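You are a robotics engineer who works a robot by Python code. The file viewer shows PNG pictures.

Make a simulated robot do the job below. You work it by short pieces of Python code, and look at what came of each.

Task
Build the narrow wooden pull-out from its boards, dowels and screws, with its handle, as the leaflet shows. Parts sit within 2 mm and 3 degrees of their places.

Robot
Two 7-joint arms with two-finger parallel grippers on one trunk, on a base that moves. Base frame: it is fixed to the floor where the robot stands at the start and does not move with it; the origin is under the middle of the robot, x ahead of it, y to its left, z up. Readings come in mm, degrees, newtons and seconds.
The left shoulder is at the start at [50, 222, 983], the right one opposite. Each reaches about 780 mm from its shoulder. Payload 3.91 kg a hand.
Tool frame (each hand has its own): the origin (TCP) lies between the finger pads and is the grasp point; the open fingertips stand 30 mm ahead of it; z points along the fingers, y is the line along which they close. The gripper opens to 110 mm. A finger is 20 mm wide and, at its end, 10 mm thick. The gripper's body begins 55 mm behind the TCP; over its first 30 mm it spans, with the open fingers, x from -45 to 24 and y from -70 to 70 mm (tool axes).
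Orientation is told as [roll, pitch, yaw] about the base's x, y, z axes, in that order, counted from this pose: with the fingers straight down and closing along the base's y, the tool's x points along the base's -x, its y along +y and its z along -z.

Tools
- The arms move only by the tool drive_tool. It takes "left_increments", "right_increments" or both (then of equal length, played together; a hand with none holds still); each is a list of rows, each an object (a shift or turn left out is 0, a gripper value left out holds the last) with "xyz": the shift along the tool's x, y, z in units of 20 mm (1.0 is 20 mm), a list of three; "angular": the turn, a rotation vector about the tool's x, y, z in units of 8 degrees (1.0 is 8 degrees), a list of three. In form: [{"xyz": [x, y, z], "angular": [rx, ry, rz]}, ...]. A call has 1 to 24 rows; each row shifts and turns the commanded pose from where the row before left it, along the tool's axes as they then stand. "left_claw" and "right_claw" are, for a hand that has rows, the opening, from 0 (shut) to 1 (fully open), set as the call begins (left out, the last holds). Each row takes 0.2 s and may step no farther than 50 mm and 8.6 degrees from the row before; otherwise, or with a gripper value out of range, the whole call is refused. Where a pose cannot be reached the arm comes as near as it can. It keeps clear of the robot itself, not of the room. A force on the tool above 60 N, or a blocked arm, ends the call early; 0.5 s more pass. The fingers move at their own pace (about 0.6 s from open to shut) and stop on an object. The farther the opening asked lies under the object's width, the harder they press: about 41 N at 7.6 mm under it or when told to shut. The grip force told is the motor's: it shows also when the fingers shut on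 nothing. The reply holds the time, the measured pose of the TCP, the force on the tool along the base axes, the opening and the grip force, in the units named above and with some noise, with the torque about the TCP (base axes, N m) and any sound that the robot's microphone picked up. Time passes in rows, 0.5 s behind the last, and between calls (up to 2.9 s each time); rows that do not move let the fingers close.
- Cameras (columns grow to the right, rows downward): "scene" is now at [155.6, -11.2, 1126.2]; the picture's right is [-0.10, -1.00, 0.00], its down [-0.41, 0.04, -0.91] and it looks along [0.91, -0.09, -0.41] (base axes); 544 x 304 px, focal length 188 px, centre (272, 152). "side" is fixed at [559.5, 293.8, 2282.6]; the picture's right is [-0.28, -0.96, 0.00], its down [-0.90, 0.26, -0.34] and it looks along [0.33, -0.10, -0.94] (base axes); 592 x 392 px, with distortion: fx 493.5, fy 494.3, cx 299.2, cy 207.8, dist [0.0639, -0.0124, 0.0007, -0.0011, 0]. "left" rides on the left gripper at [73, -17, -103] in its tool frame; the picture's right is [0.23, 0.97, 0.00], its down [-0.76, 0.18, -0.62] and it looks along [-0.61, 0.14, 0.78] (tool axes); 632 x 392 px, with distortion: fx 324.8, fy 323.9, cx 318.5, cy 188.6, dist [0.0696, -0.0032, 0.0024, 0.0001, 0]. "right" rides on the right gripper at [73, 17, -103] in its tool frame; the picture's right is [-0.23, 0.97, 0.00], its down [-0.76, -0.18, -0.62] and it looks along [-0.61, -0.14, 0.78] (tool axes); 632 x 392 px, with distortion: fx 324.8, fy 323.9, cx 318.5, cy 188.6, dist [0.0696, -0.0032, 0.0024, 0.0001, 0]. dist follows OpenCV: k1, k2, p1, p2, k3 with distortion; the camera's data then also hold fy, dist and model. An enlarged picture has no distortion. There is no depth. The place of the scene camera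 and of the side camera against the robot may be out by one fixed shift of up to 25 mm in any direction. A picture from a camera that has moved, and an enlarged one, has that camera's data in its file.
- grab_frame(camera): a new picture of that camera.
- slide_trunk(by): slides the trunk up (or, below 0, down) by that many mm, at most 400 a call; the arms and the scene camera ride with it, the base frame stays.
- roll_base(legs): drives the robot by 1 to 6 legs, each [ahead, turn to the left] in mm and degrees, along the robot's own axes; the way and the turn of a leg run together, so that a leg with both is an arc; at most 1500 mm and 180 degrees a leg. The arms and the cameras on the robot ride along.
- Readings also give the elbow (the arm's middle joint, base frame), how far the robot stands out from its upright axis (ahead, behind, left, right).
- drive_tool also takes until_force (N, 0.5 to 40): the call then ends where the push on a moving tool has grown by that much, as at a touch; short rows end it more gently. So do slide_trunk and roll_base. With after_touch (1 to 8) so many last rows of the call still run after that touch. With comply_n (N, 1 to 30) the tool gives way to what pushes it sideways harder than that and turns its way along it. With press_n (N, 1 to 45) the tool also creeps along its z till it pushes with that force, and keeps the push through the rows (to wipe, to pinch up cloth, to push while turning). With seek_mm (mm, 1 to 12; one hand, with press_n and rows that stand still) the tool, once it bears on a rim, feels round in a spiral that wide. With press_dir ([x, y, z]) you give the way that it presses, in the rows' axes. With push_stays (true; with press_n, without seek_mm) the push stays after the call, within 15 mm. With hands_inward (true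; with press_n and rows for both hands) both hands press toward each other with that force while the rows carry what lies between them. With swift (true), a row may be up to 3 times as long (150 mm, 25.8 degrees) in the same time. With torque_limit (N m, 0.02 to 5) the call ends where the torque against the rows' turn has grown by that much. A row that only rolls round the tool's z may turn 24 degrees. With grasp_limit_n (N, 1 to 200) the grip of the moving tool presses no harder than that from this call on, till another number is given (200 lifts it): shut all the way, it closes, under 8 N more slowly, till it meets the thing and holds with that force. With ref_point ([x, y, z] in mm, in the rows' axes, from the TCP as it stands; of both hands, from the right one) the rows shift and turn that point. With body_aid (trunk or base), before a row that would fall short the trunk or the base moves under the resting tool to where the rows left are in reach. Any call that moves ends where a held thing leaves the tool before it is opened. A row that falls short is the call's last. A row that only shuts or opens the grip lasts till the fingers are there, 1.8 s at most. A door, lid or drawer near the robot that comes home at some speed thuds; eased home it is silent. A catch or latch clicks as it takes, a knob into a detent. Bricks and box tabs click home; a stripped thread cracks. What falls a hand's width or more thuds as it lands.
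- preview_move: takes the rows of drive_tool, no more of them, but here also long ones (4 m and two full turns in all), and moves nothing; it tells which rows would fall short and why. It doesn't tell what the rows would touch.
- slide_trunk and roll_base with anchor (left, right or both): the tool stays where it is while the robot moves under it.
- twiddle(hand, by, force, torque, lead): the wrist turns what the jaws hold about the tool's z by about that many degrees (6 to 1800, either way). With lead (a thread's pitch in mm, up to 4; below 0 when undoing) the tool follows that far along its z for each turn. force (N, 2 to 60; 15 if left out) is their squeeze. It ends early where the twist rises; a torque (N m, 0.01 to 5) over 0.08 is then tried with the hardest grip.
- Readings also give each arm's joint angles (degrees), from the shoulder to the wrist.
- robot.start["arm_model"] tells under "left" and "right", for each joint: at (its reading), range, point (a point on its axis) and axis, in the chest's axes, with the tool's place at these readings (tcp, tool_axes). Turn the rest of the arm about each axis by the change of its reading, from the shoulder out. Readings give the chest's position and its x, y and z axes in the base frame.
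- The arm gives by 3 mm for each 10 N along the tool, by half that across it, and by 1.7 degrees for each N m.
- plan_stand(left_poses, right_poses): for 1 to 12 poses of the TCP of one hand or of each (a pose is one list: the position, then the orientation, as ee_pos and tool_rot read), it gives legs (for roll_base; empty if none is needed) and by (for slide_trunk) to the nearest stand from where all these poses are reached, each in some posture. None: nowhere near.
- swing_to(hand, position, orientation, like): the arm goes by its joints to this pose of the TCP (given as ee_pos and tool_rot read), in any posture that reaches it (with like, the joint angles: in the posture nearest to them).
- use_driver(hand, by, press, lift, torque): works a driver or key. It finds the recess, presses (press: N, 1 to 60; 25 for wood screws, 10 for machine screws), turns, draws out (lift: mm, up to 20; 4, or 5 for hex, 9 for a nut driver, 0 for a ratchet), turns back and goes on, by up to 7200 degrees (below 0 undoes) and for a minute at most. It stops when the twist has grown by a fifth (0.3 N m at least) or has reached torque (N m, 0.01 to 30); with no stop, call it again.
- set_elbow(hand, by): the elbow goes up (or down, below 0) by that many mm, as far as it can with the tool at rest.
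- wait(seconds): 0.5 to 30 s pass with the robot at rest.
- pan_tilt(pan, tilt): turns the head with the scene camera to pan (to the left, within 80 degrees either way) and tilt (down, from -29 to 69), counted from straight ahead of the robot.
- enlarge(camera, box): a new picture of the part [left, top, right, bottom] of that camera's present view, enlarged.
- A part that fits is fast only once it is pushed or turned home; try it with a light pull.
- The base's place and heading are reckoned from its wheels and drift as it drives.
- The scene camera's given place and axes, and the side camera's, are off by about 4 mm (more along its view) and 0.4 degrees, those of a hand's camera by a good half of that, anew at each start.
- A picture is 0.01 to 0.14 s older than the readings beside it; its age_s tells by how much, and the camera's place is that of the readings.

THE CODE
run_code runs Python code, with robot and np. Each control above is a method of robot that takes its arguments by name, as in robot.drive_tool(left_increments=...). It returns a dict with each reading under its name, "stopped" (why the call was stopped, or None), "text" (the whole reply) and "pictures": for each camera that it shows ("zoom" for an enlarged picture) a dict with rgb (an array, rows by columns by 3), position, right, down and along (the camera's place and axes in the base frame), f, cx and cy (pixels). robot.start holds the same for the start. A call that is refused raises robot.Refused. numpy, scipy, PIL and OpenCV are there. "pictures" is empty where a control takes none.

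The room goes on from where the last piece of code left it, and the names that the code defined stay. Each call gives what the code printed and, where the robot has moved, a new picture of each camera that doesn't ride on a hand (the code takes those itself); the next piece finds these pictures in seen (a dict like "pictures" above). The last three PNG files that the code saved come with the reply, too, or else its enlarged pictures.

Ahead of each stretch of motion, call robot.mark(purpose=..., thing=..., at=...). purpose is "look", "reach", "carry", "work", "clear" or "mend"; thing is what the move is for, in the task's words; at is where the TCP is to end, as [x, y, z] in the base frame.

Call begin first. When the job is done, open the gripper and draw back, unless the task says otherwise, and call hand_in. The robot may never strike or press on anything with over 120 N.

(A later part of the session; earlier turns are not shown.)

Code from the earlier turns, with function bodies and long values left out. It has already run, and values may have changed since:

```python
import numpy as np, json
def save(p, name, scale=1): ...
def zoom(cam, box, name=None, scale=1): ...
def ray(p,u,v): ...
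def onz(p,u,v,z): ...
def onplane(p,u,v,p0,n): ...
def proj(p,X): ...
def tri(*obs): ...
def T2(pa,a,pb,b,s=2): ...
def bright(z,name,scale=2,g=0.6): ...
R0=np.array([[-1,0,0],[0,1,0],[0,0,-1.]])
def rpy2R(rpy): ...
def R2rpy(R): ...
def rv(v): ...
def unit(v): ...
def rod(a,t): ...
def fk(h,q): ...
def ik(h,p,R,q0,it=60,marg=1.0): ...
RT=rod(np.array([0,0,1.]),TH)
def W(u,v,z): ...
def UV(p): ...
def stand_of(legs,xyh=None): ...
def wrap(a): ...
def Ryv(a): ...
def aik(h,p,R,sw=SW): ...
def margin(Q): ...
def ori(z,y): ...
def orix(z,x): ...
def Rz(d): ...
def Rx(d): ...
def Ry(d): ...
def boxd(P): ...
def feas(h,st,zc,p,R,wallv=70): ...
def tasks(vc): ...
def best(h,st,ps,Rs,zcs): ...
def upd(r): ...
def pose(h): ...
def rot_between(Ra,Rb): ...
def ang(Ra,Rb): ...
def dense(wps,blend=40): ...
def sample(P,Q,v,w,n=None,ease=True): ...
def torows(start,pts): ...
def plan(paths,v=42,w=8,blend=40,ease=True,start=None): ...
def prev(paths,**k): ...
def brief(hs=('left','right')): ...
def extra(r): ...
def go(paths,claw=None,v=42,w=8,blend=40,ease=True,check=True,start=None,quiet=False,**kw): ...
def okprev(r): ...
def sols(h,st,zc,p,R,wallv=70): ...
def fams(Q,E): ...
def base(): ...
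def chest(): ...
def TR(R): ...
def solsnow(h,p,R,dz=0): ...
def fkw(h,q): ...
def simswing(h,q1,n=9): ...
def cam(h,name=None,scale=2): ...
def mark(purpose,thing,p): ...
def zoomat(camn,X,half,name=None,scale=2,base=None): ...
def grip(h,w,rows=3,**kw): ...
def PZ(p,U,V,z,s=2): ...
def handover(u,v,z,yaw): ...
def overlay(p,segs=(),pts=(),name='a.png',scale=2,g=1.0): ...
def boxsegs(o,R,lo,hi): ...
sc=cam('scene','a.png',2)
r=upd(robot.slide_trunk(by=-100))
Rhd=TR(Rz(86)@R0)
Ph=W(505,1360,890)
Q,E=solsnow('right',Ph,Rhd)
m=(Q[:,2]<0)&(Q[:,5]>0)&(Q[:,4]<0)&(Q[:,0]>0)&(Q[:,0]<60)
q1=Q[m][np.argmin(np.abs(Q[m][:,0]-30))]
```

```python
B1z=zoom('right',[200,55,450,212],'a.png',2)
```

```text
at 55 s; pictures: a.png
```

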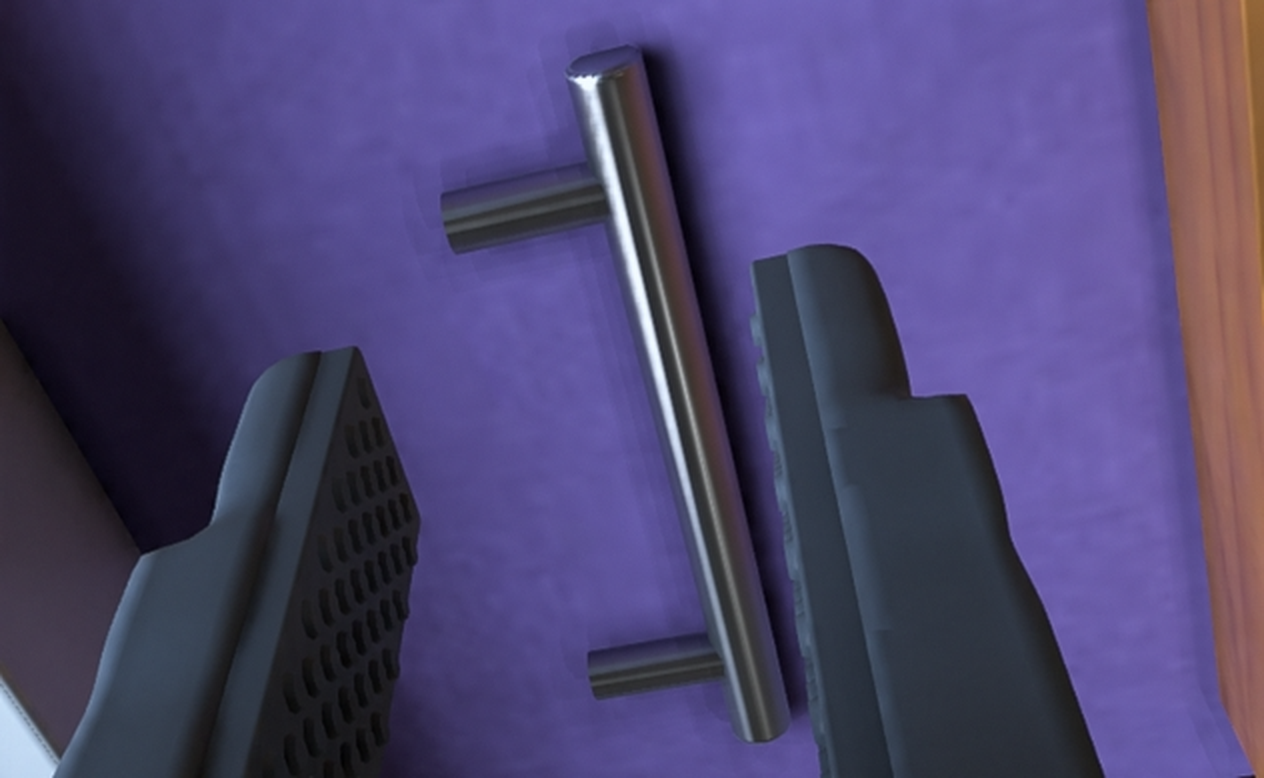

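```python
for z in (734,737,740):
    X={k:PZ(B1z,*v,z) for k,v in {'e0':(604,62),'p1':(450,223),'p2':(592,674),'bl1':(608,220),'br1':(683,220),'bl2':(707,632),'br2':(772,632),'pa':(443,193),'pb':(457,254),'e1':(760,728)}.items()}
    b1=(X['bl1']+X['br1'])/2; b2=(X['bl2']+X['br2'])/2; d=unit(b2-b1); n=np.cross(d,[0,0,1.])
    print(z,'posts',np.linalg.norm(X['p1']-X['p2']).round(1),'standoff',((X['p1']-b1)@n).round(1),((X['p2']-b1)@n).round(1),'dia',((X['bl1']-X['br1'])@n).round(1),'len',np.linalg.norm(X['e1']-X['e0']).round(1),'yaw',np.degrees(np.arctan2(d[1],d[0])).round(1))
    cH=b1+d*(((X['p1']+X['p2'])/2-b1)@d); print('  centre',cH)
```

```text
734 posts 96.5 standoff 31.0 30.3 dia 11.8 len 137.4 yaw 86.4
  centre [ 507.48 1425.18  734.  ]
737 posts 95.3 standoff 30.6 29.9 dia 11.7 len 135.7 yaw 86.4
  centre [ 507.17 1423.44  737.  ]
740 posts 94.2 standoff 30.2 29.6 dia 11.5 len 134.1 yaw 86.4
  centre [ 506.86 1421.69  740.  ]
at 55 s; pictures: none, as the robot has not moved
```

```python
Rhd=TR(Rz(86.4)@R0)
go({'right':[(W(505.7,1399.4,815),Rhd),(W(505.7,1399.4,775),Rhd)]},claw={'right':26},v=30)
B2=cam('right','a.png')
```

```text
right: uvz [ 504.76 1401.45  773.2 ] z_ax [ 0. -0. -1.] x_ax [-0.06 -1.   -0.  ] F [-0.17 -0.32  0.6 ] T [-0.02 -0.01 -0.02] w 26.3 g 0.1
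    q [89.7, 46.5, 119.7, 52.6, 71.2, 66.8, 88.6] elbow [ 239.23 1407.15 1071.9 ]
at 57 s; pictures: scene, side, a.png
```

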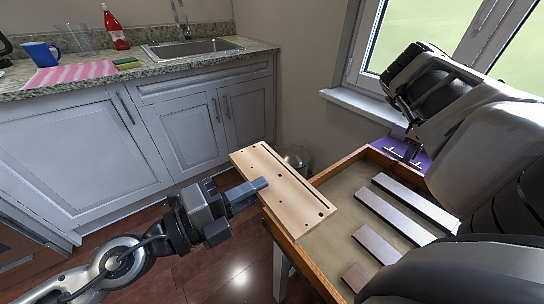

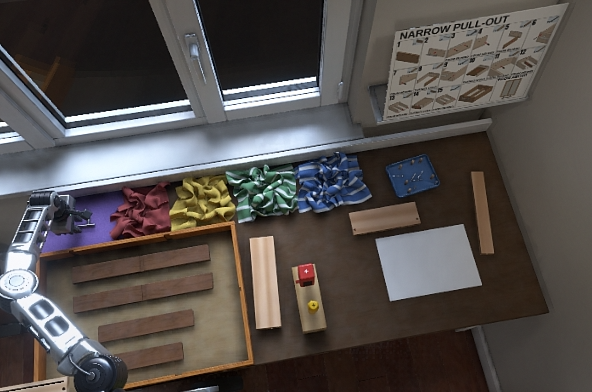

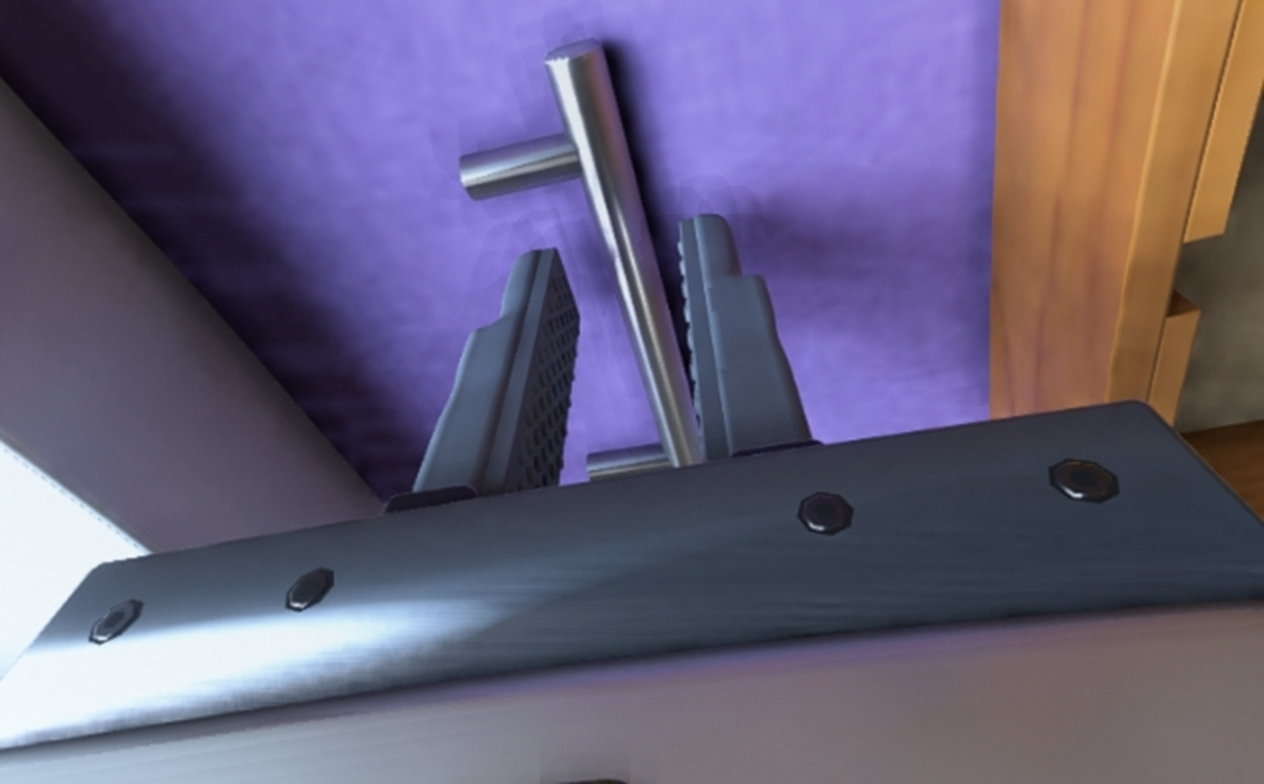

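```python
for a,b in [((450,223),(465,177)),((604,62),(574,52))]:
    X,e=T2(B1z,a,B2,b); print(UV(X),e)
print(PZ(B2,465,177,736),PZ(B2,574,52,736),PZ(B2,680,450,736))
go({'right':[(W(505.7,1399.8,764),Rhd)]},v=6,until_force=3)
p,R=pose('right')
go({'right':[(p-[0,0,6],R)]},v=1.5,until_force=2.5,ease=False)
```

```text
[ 531.85 1368.83  749.29] [0.46, 0.46]
[ 503.02 1353.86  746.39] [0.09, 0.09]
[ 536.55 1372.35  736.  ] [ 504.64 1355.76  736.  ] [ 512.28 1468.69  736.  ]
right: uvz [ 507.4  1401.24  764.7 ] z_ax [ 0. -0. -1.] x_ax [-0.06 -1.   -0.  ] F [-0.57  0.64  0.1 ] T [ 0.03 -0.02 -0.05] w 26.3 g 0.0
    q [87.9, 47.1, 121.2, 51.4, 71.6, 66.1, 88.8] elbow [ 239.05 1401.5  1068.1 ]
  >> stopped in row 4 (right hand): the force on the tool changed by as much as was asked; the commanded pose now lies on the row's line, as far along as the tool got
STOPPED stopped in row 4 (right hand): the force on the tool changed by as much as was asked; the commanded pose now lies on the row's line, as far along as the tool got
right: uvz [ 507.34 1399.93  759.8 ] z_ax [ 0. -0. -1.] x_ax [-0.06 -1.   -0.  ] F [-0.2  -0.93  0.  ] T [ 0.03  0.02 -0.03] w 26.3 g 0.1
    q [86.9, 47.4, 122.1, 50.6, 71.7, 65.9, 89.1] elbow [ 239.93 1399.88 1059.7 ]
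at 61 s; pictures: scene, side
```

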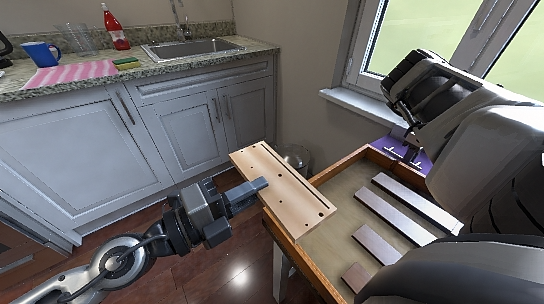

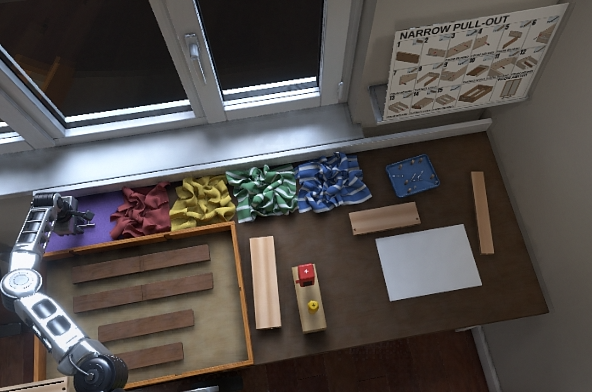

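```python
grip('right',0,1)
mark('carry','handle',W(450,1400,900))
p,R=pose('right')
go({'right':[p+[0,0,90],W(440,1400,900)]},v=30)
B3=cam('right','a.png')
```

```text
right: uvz [ 506.85 1398.06  759.4 ] z_ax [ 0.  0. -1.] x_ax [-0.06 -1.    0.  ] F [-0.41  0.06  0.3 ] T [-0.03  0.04  0.01] w 10.8 g 41.1
    q [86.9, 47.6, 122.1, 50.7, 71.7, 65.9, 88.9] elbow [ 238.81 1400.97 1062.9 ]
right: uvz [ 440.7  1402.13  902.7 ] z_ax [-0. -0. -1.] x_ax [-0.06 -1.    0.  ] F [ 0.55 -0.44 -1.6 ] T [-0.01  0.04 -0.02] w 10.7 g 41.1
    q [110.2, 27.7, 100.6, 81.6, 68.5, 73.6, 79.3] elbow [ 166.37 1452.03 1165.2 ]
at 64 s; pictures: scene, side, a.png
```

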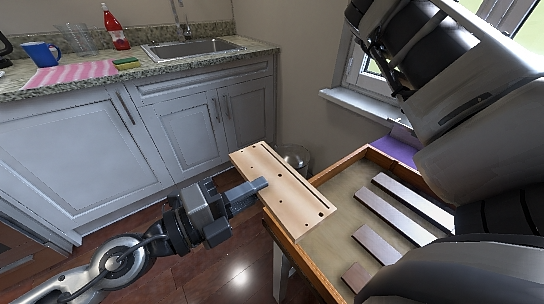

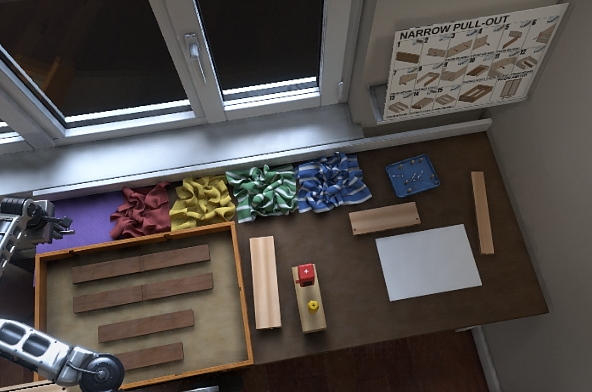

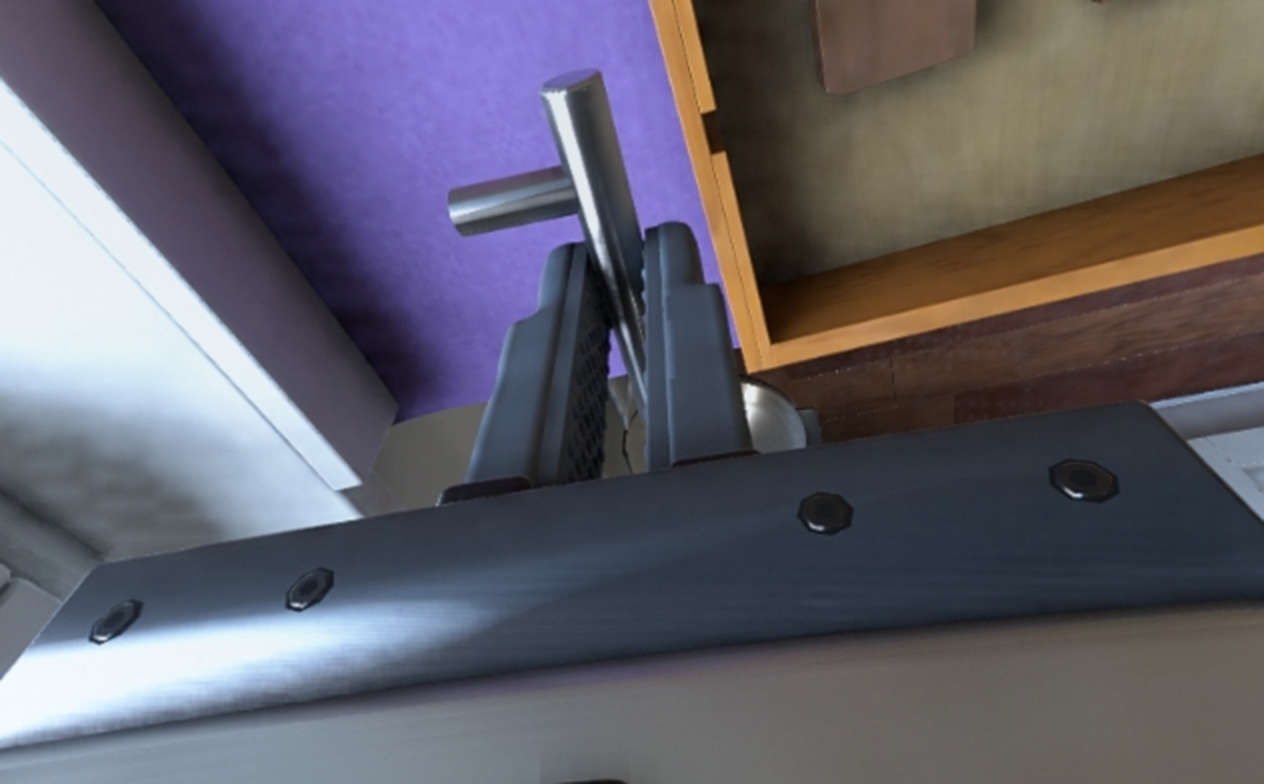

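```python
mark('carry','front board and handle to the work spot',W(-40,565,740))
r=upd(robot.slide_trunk(by=100)); extra(r)
r=upd(robot.roll_base(legs=[[-588,0],[-252,-32.3]])); extra(r); print(r['stopped'])
base(); brief()
C1=cam('left','a.png'); C2=cam('right','b.png')
```

```text
None
base uvpsi [-286.56  340.21] 56.9 chest [319.4, -122.9, 1182.8] stands out [410.0, 293.0, 372.0, 710.0] trunk [-424.0, 58.0]
left: uvz [  15.95  508.02 1007.2 ] z_ax [ 0.83 -0.56 -0.  ] x_ax [0.56 0.83 0.  ] F [-0.51 -0.86 -2.3 ] T [0.06 0.07 0.  ] w 14.5 g 41.1
    q [49.3, 22.2, -82.6, 110.4, -69.7, 7.6, 31.6] elbow [-406.74  731.59  999.6 ]
right: uvz [ 389.35  178.6  1001.6 ] z_ax [-0. -0. -1.] x_ax [-0.6 -0.8  0. ] F [-1.19 -0.13 -1.7 ] T [-0.01 -0.    0.02] w 10.7 g 41.2
    q [110.6, 27.7, 100.7, 81.8, 68.1, 73.3, 79.4] elbow [ 189.14  371.8  1268.9 ]
at 71 s; pictures: scene, side, a.png, b.png
```

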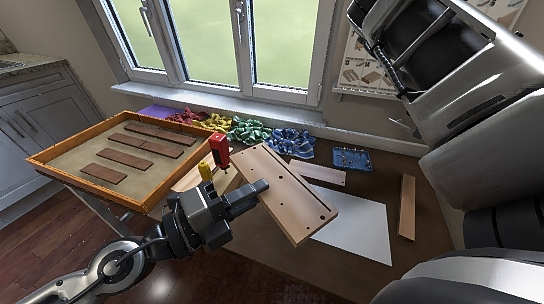

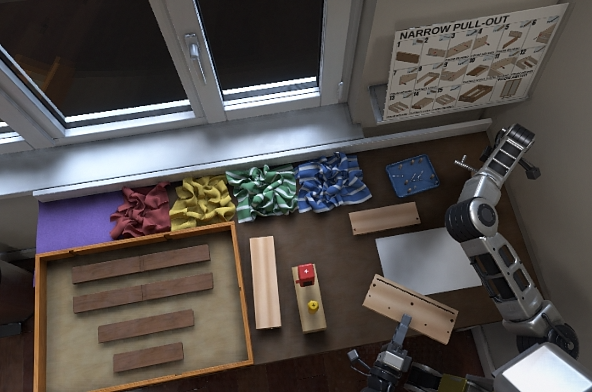

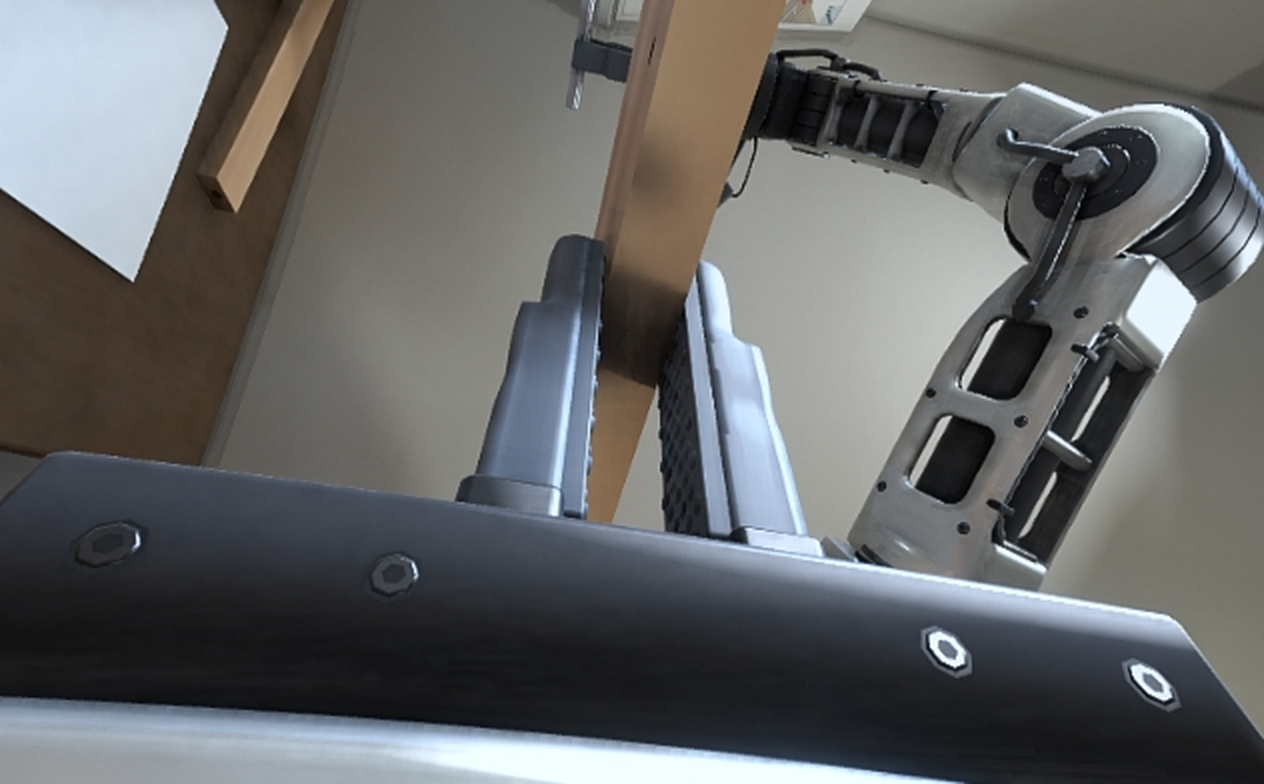

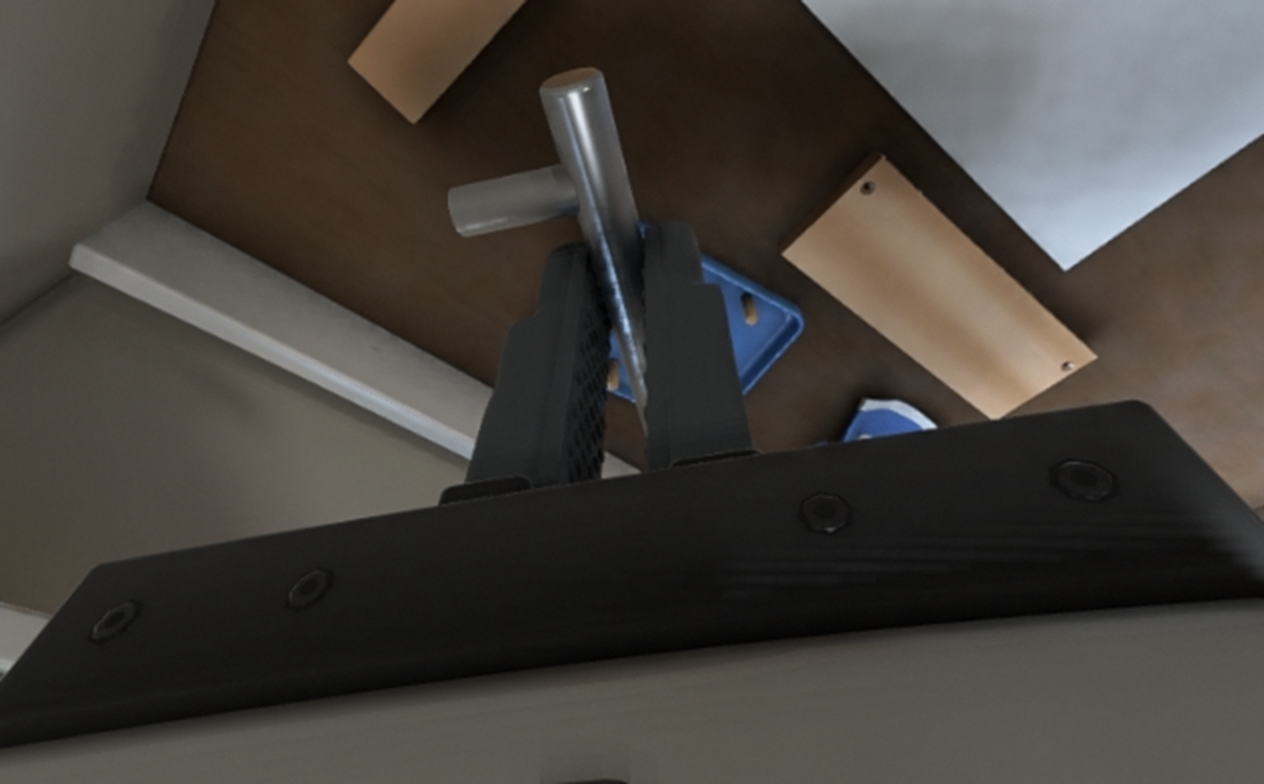

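```python
print('R sheet far left',PZ(C2,1066,270,733),'div far',PZ(C2,348,62,745),PZ(C2,414,124,745),'back',PZ(C2,883,155,745),PZ(C2,1097,357,745),PZ(C2,782,254,745),'corner',PZ(C2,147,199,730))
print('L sheet near right',PZ(C1,134,281,733),'far right',PZ(C1,228,28,733),'edge',PZ(C1,5,446,730),PZ(C1,45,450,730),'div near',PZ(C1,216,178,745),PZ(C1,235,211,745))
H1=zoom('scene',[140,140,330,280],'a.png',3)
H2=zoom('scene',[280,140,460,290],'b.png',3)
```

```text
R sheet far left [317.42 474.65 733.  ] div far [487.55  75.27 745.  ] [493.57 114.   745.  ] back [343.25 320.11 745.  ] [339.02 541.83 745.  ] [419.05 322.93 745.  ] corner [640.7   17.19 730.  ]
L sheet near right [122.02 188.81 733.  ] far right [319.15 194.09 733.  ] edge [  9.25 224.44 730.  ] [ 12.16 196.27 730.  ] div near [214.19 170.34 745.  ] [209.53 134.09 745.  ]
at 71 s; pictures: a.png, b.png
```

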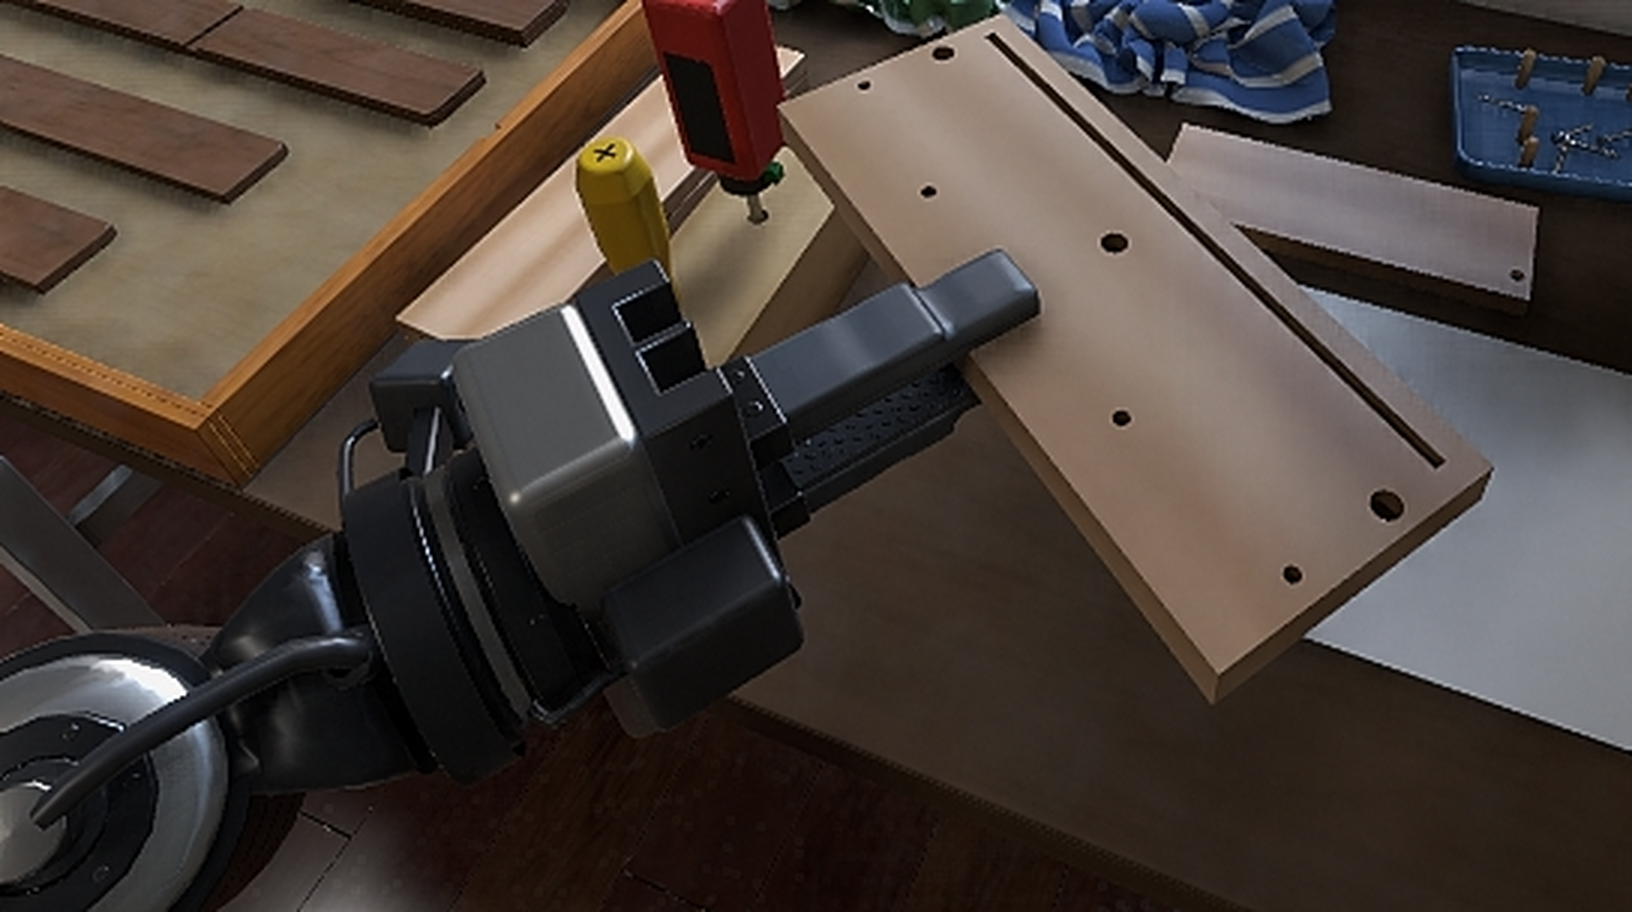

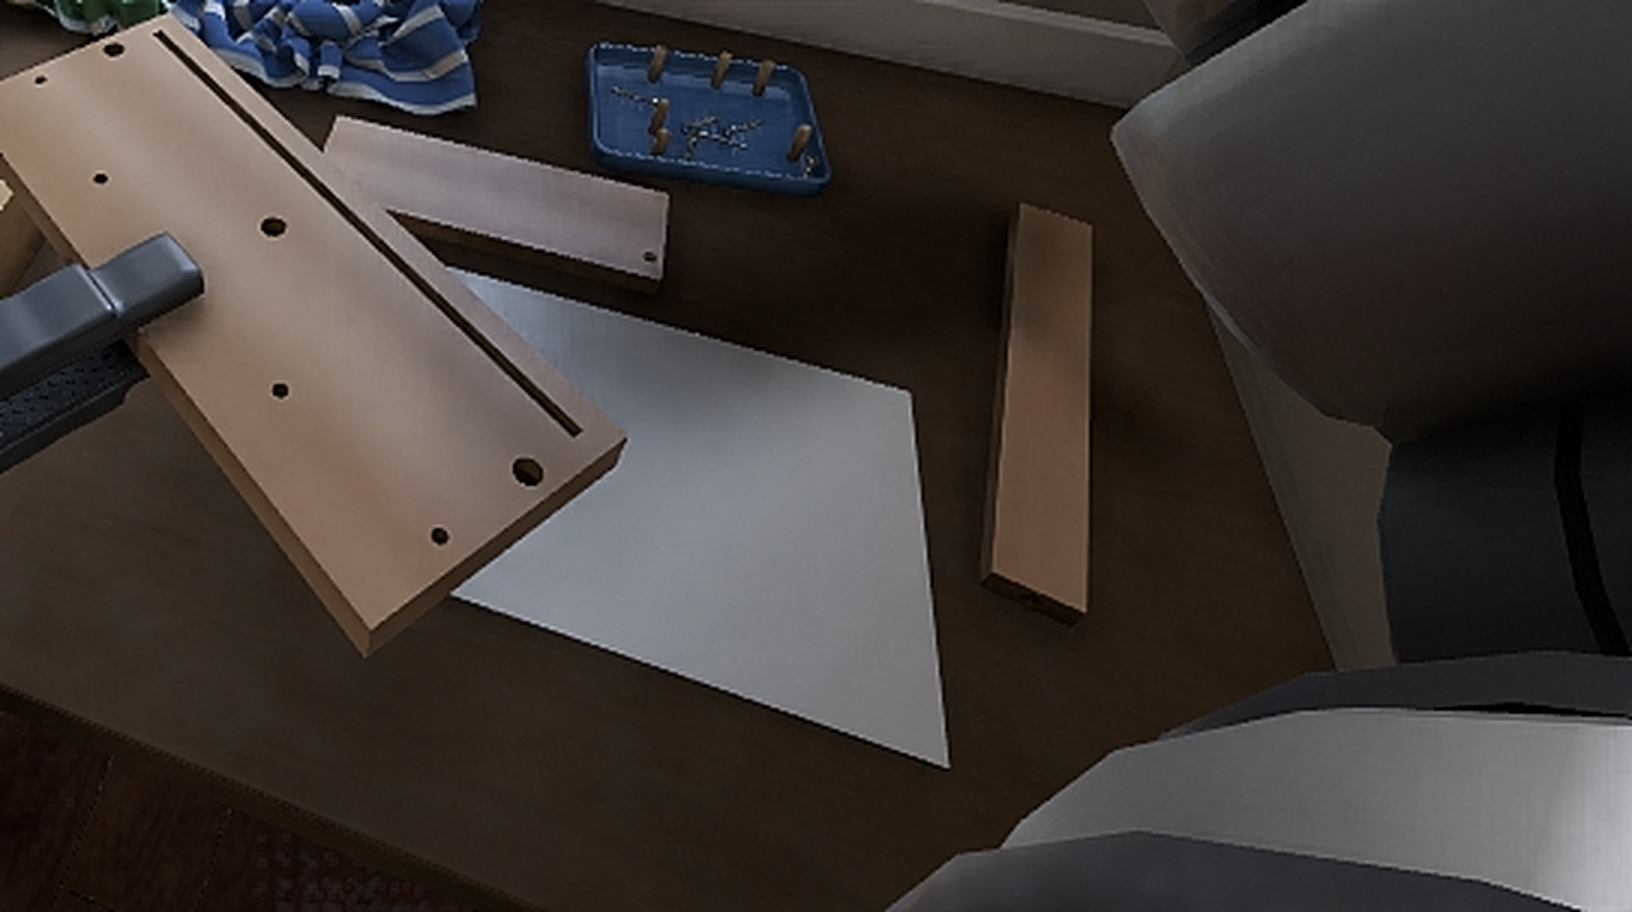

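```python
from scipy.optimize import least_squares
def adj(p,d):
    "camera with shift d[:3] (base axes) and small turn d[3:] (deg, camera axes)"
    q=dict(p); A=np.c_[p['right'],p['down'],p['along']]; U_,_,V_=np.linalg.svd(A); A=U_@V_@rv(d[3:6])
    q['position']=np.array(p['position'])+d[:3]; q['right'],q['down'],q['along']=A.T; return q
pl,Rl=pose('left')
# front frame: origin mid top edge on inner face; a along length (+ = left end), b toward bottom edge, c = inner normal
def Fpt(o,R,a,b,c=0): return o+R@np.array([b,a,c],float)
RF=np.c_[Rl[:,2],Rl[:,0],Rl[:,1]]; oF=pl+Rl@np.array([1.1,7.5,7.6])
fpix={(110,0):(779,104),(110,87):(1003,16),(102.5,27.5):(864,85.5),(102.5,57.5):(943,52.5),(48,21.2):(928.5,191),(0,54.3):(1114,242.5),(-48,21.2):(1121.5,418),(-102.5,27.5):(1293,574),(-102.5,57.5):(1386.5,505),(-110,0):(1218,675),(-110,87):(1493,469)}
land=[(H2,(1021,204),onz(C2,414/2,124/2,745)),(H2,(1092,224),onz(C2,348/2,62/2,745)),(H2,(661,280),onz(C2,883/2,155/2,745)),(H2,(669,194),onz(C2,782/2,254/2,745))]
def res(x):
    r=[]; o=oF+RF@np.array([x[6],x[7],0]); R=RF@rv([x[8],x[9],x[10]])
    h=adj(H1,x[:6])
    for (a,b),px in fpix.items(): r+=list((proj(h,Fpt(o,R,a,b))-np.array(px)/3)/0.5)
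    for P_,px,X in land: r+=list((proj(adj(P_,x[:6]),X)-np.array(px)/3)/2.0)
    return np.r_[r,x[:3]/20,x[3:6]/0.4,x[6:8]/1.5,x[8:]/0.5]
s=least_squares(res,np.zeros(11)); print(s.x,RT.T@s.x[:3]); print(s.fun.round(1)); dH=s.x[:6]
h1=adj(H1,dH); h2=adj(H2,dH)
for nm,(P_,U,V,z) in {'edge a':(h1,740,697,730),'edge b':(h1,1000,811,730),'edge c':(h1,1230,908,730),'edge d':(h1,240,487,730),'edge e':(h2,5,686,730),'sheet fr':(h2,909,391,733),'sheet nr':(h2,949,768,733),'red hole':(h1,757,215,800),'yellow top':(h1,604,152,922),'side nl':(h1,397,319,760),'div nl':(h2,991,571,745),'div nr':(h2,1087,612,745)}.items():
    print(nm,PZ(P_,U,V,z,3))
```

```text
[  6.12  -8.4  -18.49  -0.04   0.06   0.12  -0.37  -0.19  -0.14   0.44  -0.  ] [  7.01  -7.68 -18.49]
[-1.2  0.2  0.5 -1.5 -0.1  0.2 -0.3  0.9  1.1 -0.1  0.3  0.6  0.7 -0.5 -1.4  0.9 -0.8  1.1  0.4 -0.9  0.9 -1.1 -0.1 -0.1 -0.   0.4  0.1  0.4 -0.2  0.1  0.3
 -0.4 -0.9 -0.1  0.1  0.3 -0.2 -0.1 -0.3  0.9 -0. ]
edge a [  5.89 615.84 730.  ]
edge b [  6.26 493.06 730.  ]
edge c [  7.77 397.34 730.  ]
edge d [  1.21 902.88 730.  ]
edge e [  5.86 573.15 730.  ]
sheet fr [325.37 183.46 733.  ]
sheet nr [124.56 179.04 733.  ]
red hole [201.88 717.84 800.  ]
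yellow top [117.04 716.45 922.  ]
side nl [ 96.71 881.39 760.  ]
div nl [219.25 158.13 745.  ]
div nr [213.86 119.03 745.  ]
at 71 s; pictures: none, as the robot has not moved
```

```python
Pe=W(6.0,565,0); TH=np.radians(-5.4); RT=rod(np.array([0,0,1.]),TH); TO=Pe-RT@np.array([0,557.,0])
base()
LP2=TR(orix([1,0,0],[0,-1,0])); LP1=TR(orix([1,0,0],[0,1,0]))
vc=555
mark('carry','front board (step 1)',W(-42,vc,737.5))
go({'left':[(W(-30,vc-10,900),TR(Rz(-10))@RT.T@LP1),(W(-42,vc-1,800),LP1),(W(-42,vc-1,755),LP1)]})
C3=cam('left','a.png')
H3=zoom('scene',[150,200,330,304],'b.png',3)
```

```text
base uvpsi [-296.06  336.83] 56.0 chest [319.4, -122.9, 1182.8] stands out [410.0, 293.0, 372.0, 710.0] trunk [-424.0, 58.0]
left: uvz [-41.49 553.25 757.  ] z_ax [ 1. -0. -0.] x_ax [ 0.  1. -0.] F [ 0.03 -0.3  -2.1 ] T [0.  0.1 0. ] w 14.5 g 40.9
    q [27.0, 19.5, -98.3, 77.6, -108.5, -40.5, 54.9] elbow [-446.63  650.35  924.3 ]
at 73 s; pictures: scene, side, a.png, b.png
```

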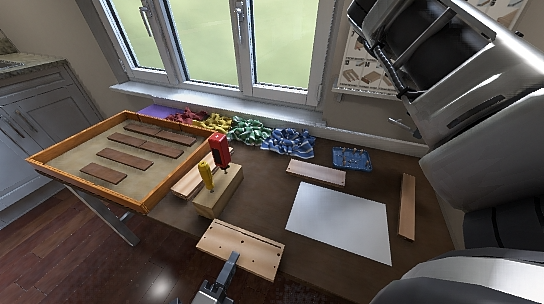

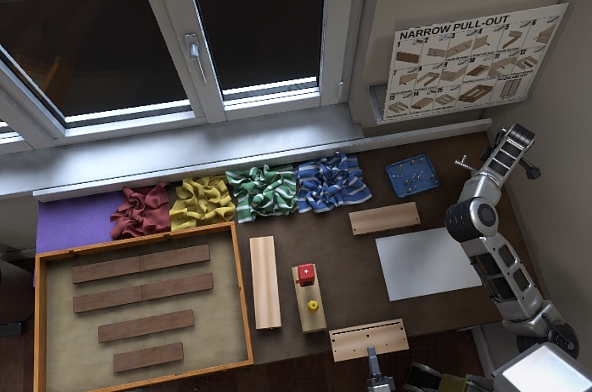

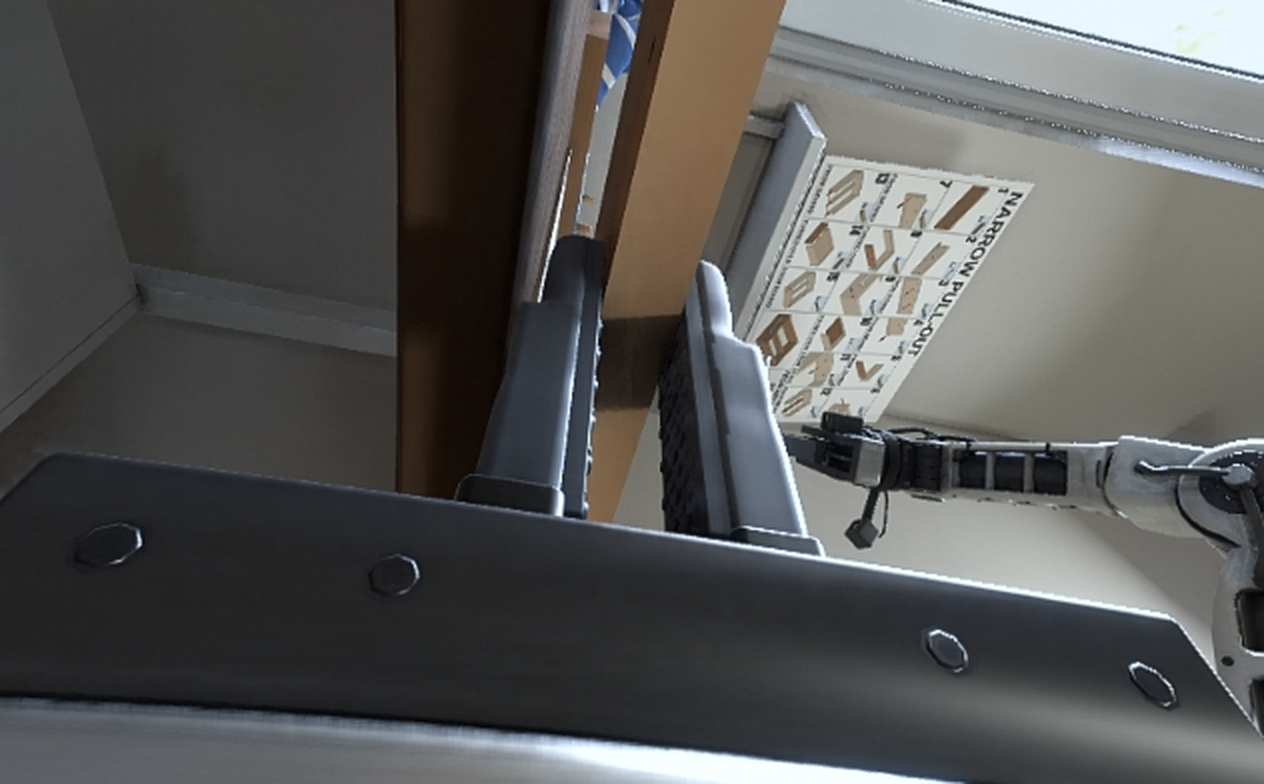

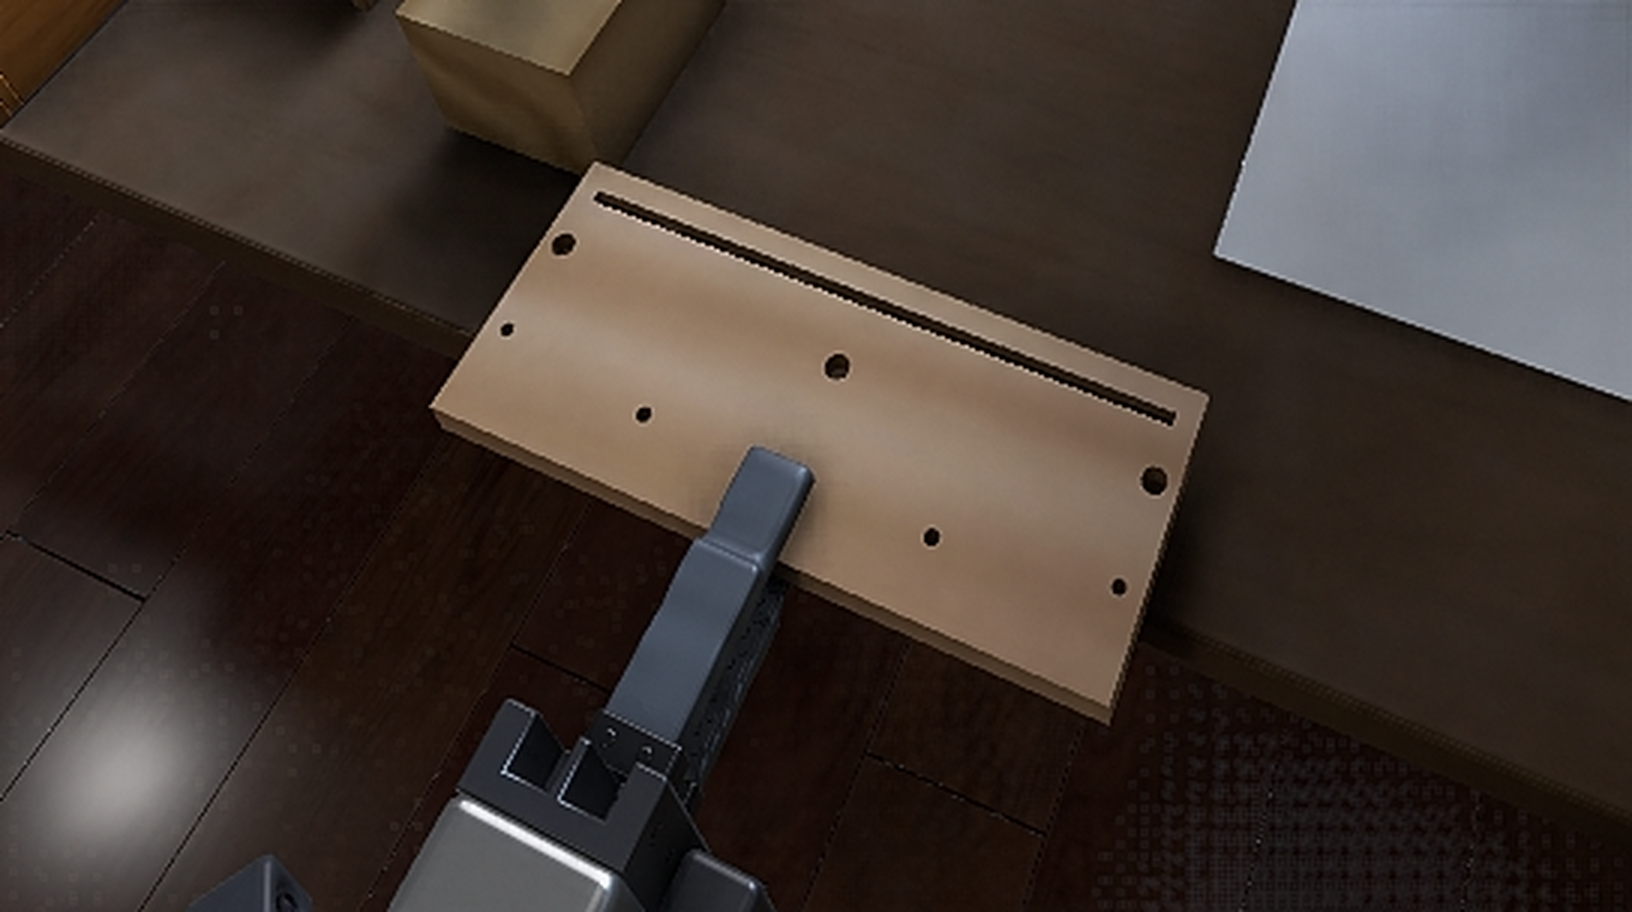

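```python
h3=adj(H3,dH)
pl,Rl=pose('left'); zf=pl[2]+7.5
for nm,(U,V,z) in {'edgeL':(0,137,730),'edgeL2':(465,331,730),'edgeR':(1150,612,730),'edgeR2':(1630,812,730),'hL':(643.5,414,zf),'hR':(931.5,537.5,zf),'blk':(568,75,800),'blk2':(396,14,800),'TL':(430,406,zf),'BR':(1209,396,zf)}.items(): print(nm,PZ(h3,U,V,z,3))
for U,V in [(398,50),(398,450),(548,5),(513,300)]:
    print(UV(onplane(C3,U/2,V/2,W(0,0,0),RT[:,0])))
Zs=zoom('side',[325,300,435,373],'a.png',2)
```

```text
edgeL [ -1.55 890.66 730.  ]
edgeL2 [ -0.93 685.57 730.  ]
edgeR [  1.   443.85 730.  ]
edgeR2 [  1.39 305.41 730.  ]
hL [-13.42 601.15 764.5 ]
hR [-13.81 505.43 764.5 ]
blk [ 60.63 670.11 800.  ]
blk2 [ 60.12 739.1  800.  ]
TL [-34.18 662.88 764.5 ]
BR [ 51.74 443.32 764.5 ]
[ -0.   584.83 701.32]
[  0.   469.56 701.29]
[  0.   599.56 728.96]
[ -0.   532.03 729.4 ]
at 73 s; pictures: a.png
```

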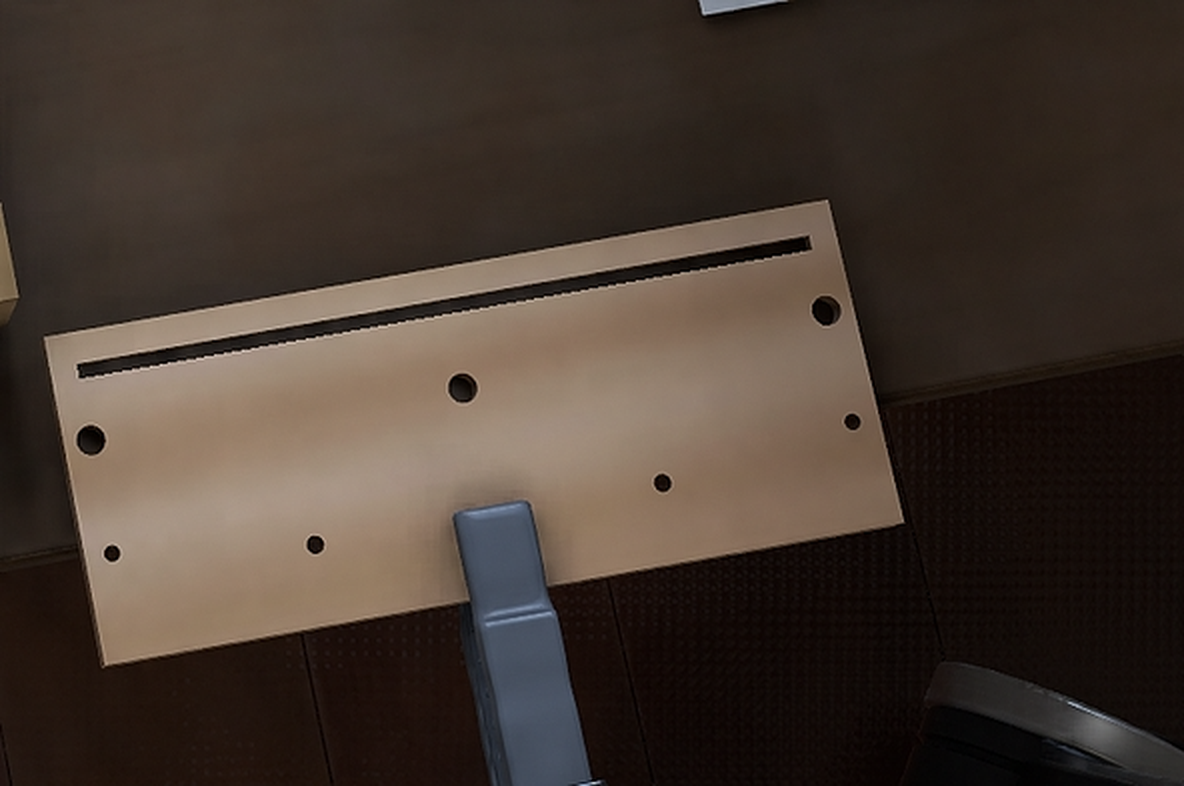

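```python
go({'left':[(W(-40,553.5,741),LP1)]},v=8,until_force=3)
p,R=pose('left')
go({'left':[(p-[0,0,7],R)]},v=1.2,until_force=2.5,ease=False)
```

```text
left: uvz [-41.43 554.66 740.5 ] z_ax [ 1.  0. -0.] x_ax [-0.  1. -0.] F [ 0.68  0.26 -1.8 ] T [0.03 0.07 0.  ] w 14.5 g 40.4
    q [26.6, 17.2, -99.4, 72.5, -110.0, -42.7, 57.7] elbow [-437.25  645.72  921.1 ]
  >> stopped in row 5 (left hand): the force on the tool changed by as much as was asked; the commanded pose now lies on the row's line, as far along as the tool got
STOPPED stopped in row 5 (left hand): the force on the tool changed by as much as was asked; the commanded pose now lies on the row's line, as far along as the tool got
left: uvz [-39.17 553.07 737.5 ] z_ax [1.   0.01 0.  ] x_ax [-0.01  1.   -0.  ] F [-0.96  1.62 -0.3 ] T [-0.01  0.03 -0.01] w 14.5 g 41.1
    q [26.4, 16.5, -99.8, 71.0, -110.7, -43.8, 58.7] elbow [-436.33  641.28  917.6 ]
at 76 s; pictures: scene, side
```

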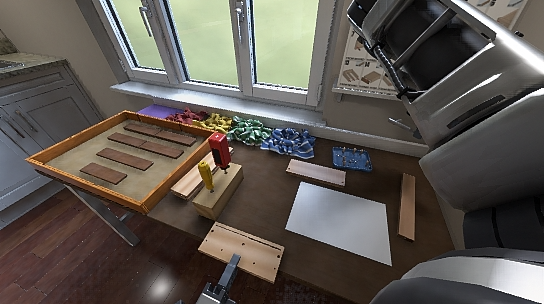

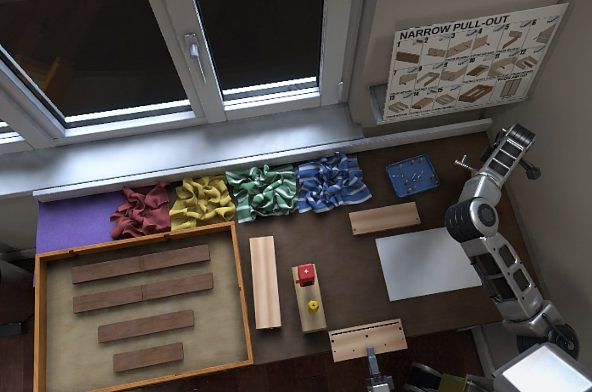

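```python
mark('clear','front board',W(-150,680,900))
grip('left',28,1)
p,R=pose('left')
yawH=-25
RLh=TR(Rz(yawH))@RT.T@LP1
Pbar=W(-60,620,930)
go({'left':[p-R[:,2]*50,(W(-125,600,800),TR(Rz(-12))@RT.T@LP1),(Pbar-RLh[:,2]*95,RLh)]},blend=20)
RRh=ori(-RLh[:,2],[0,0,-1]); Prh=Pbar-RRh@np.array([-26.4,0,24.3])
Q,E=solsnow('right',Prh,RRh); print(fams(Q,E))
pr,Rr=pose('right')
for mid in ([(W(330,430,1000),TR(orix(Rz(56)@[1,0,0],[0,0,-1])))],[(W(330,430,950),TR(orix(Rz(40)@[1,0,-0.3],[0,0,-1]))),(W(150,560,960),TR(orix(Rz(100)@[1,0,0],Rz(10)@[1,0,-1])))]):
    r=prev({'right':mid+[(Prh,RRh)]}); print(r['text'])
```

```text
left: uvz [-39.26 552.96 737.3 ] z_ax [1.   0.01 0.  ] x_ax [-0.01  1.   -0.  ] F [-0.63  0.24 -0.1 ] T [-0.02 -0.    0.  ] w 28.5 g 0.0
    q [26.4, 16.5, -99.8, 71.0, -110.7, -43.8, 58.7] elbow [-436.33  641.28  917.6 ]
left: uvz [-144.77  659.7   929.9 ] z_ax [ 0.91 -0.42 -0.01] x_ax [ 0.42  0.91 -0.01] F [ 0.41 -0.06 -0.8 ] T [ 0.02  0.02 -0.01] w 28.5 g 0.1
    q [73.4, 52.7, -122.8, 109.2, -137.6, -38.7, 104.0] elbow [-538.46  775.97 1117.2 ]
n=40 m=58 q=[ 55.  45. -89.  86.  -7.  57. -29.] E=[ 181.  295. 1055.]
      n=24 m=26 q=[  15.   13.  -11.   86.  106.  -89. -172.] E=[ 22. 293. 907.]
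right hand would fall short: row 13, 14, 15, 16, 17, 18, 19, 20, 21 (row 13: joint 1, 3 at its end (1 is at the shoulder); short by 36.0 mm and 10.0 degrees; another posture of the arm reaches the last pose; with body_aid the robot looks for a place from which the rows are in reach)
right hand would fall short: row 12, 13, 14, 15, 16, 17, 18, 19, 20, 21 (row 12: joint 1, 3 at its end (1 is at the shoulder); short by 25.0 mm and 9.0 degrees; another posture of the arm reaches the last pose; with body_aid the robot looks for a place from which the rows are in reach)
at 79 s; pictures: scene, side
```

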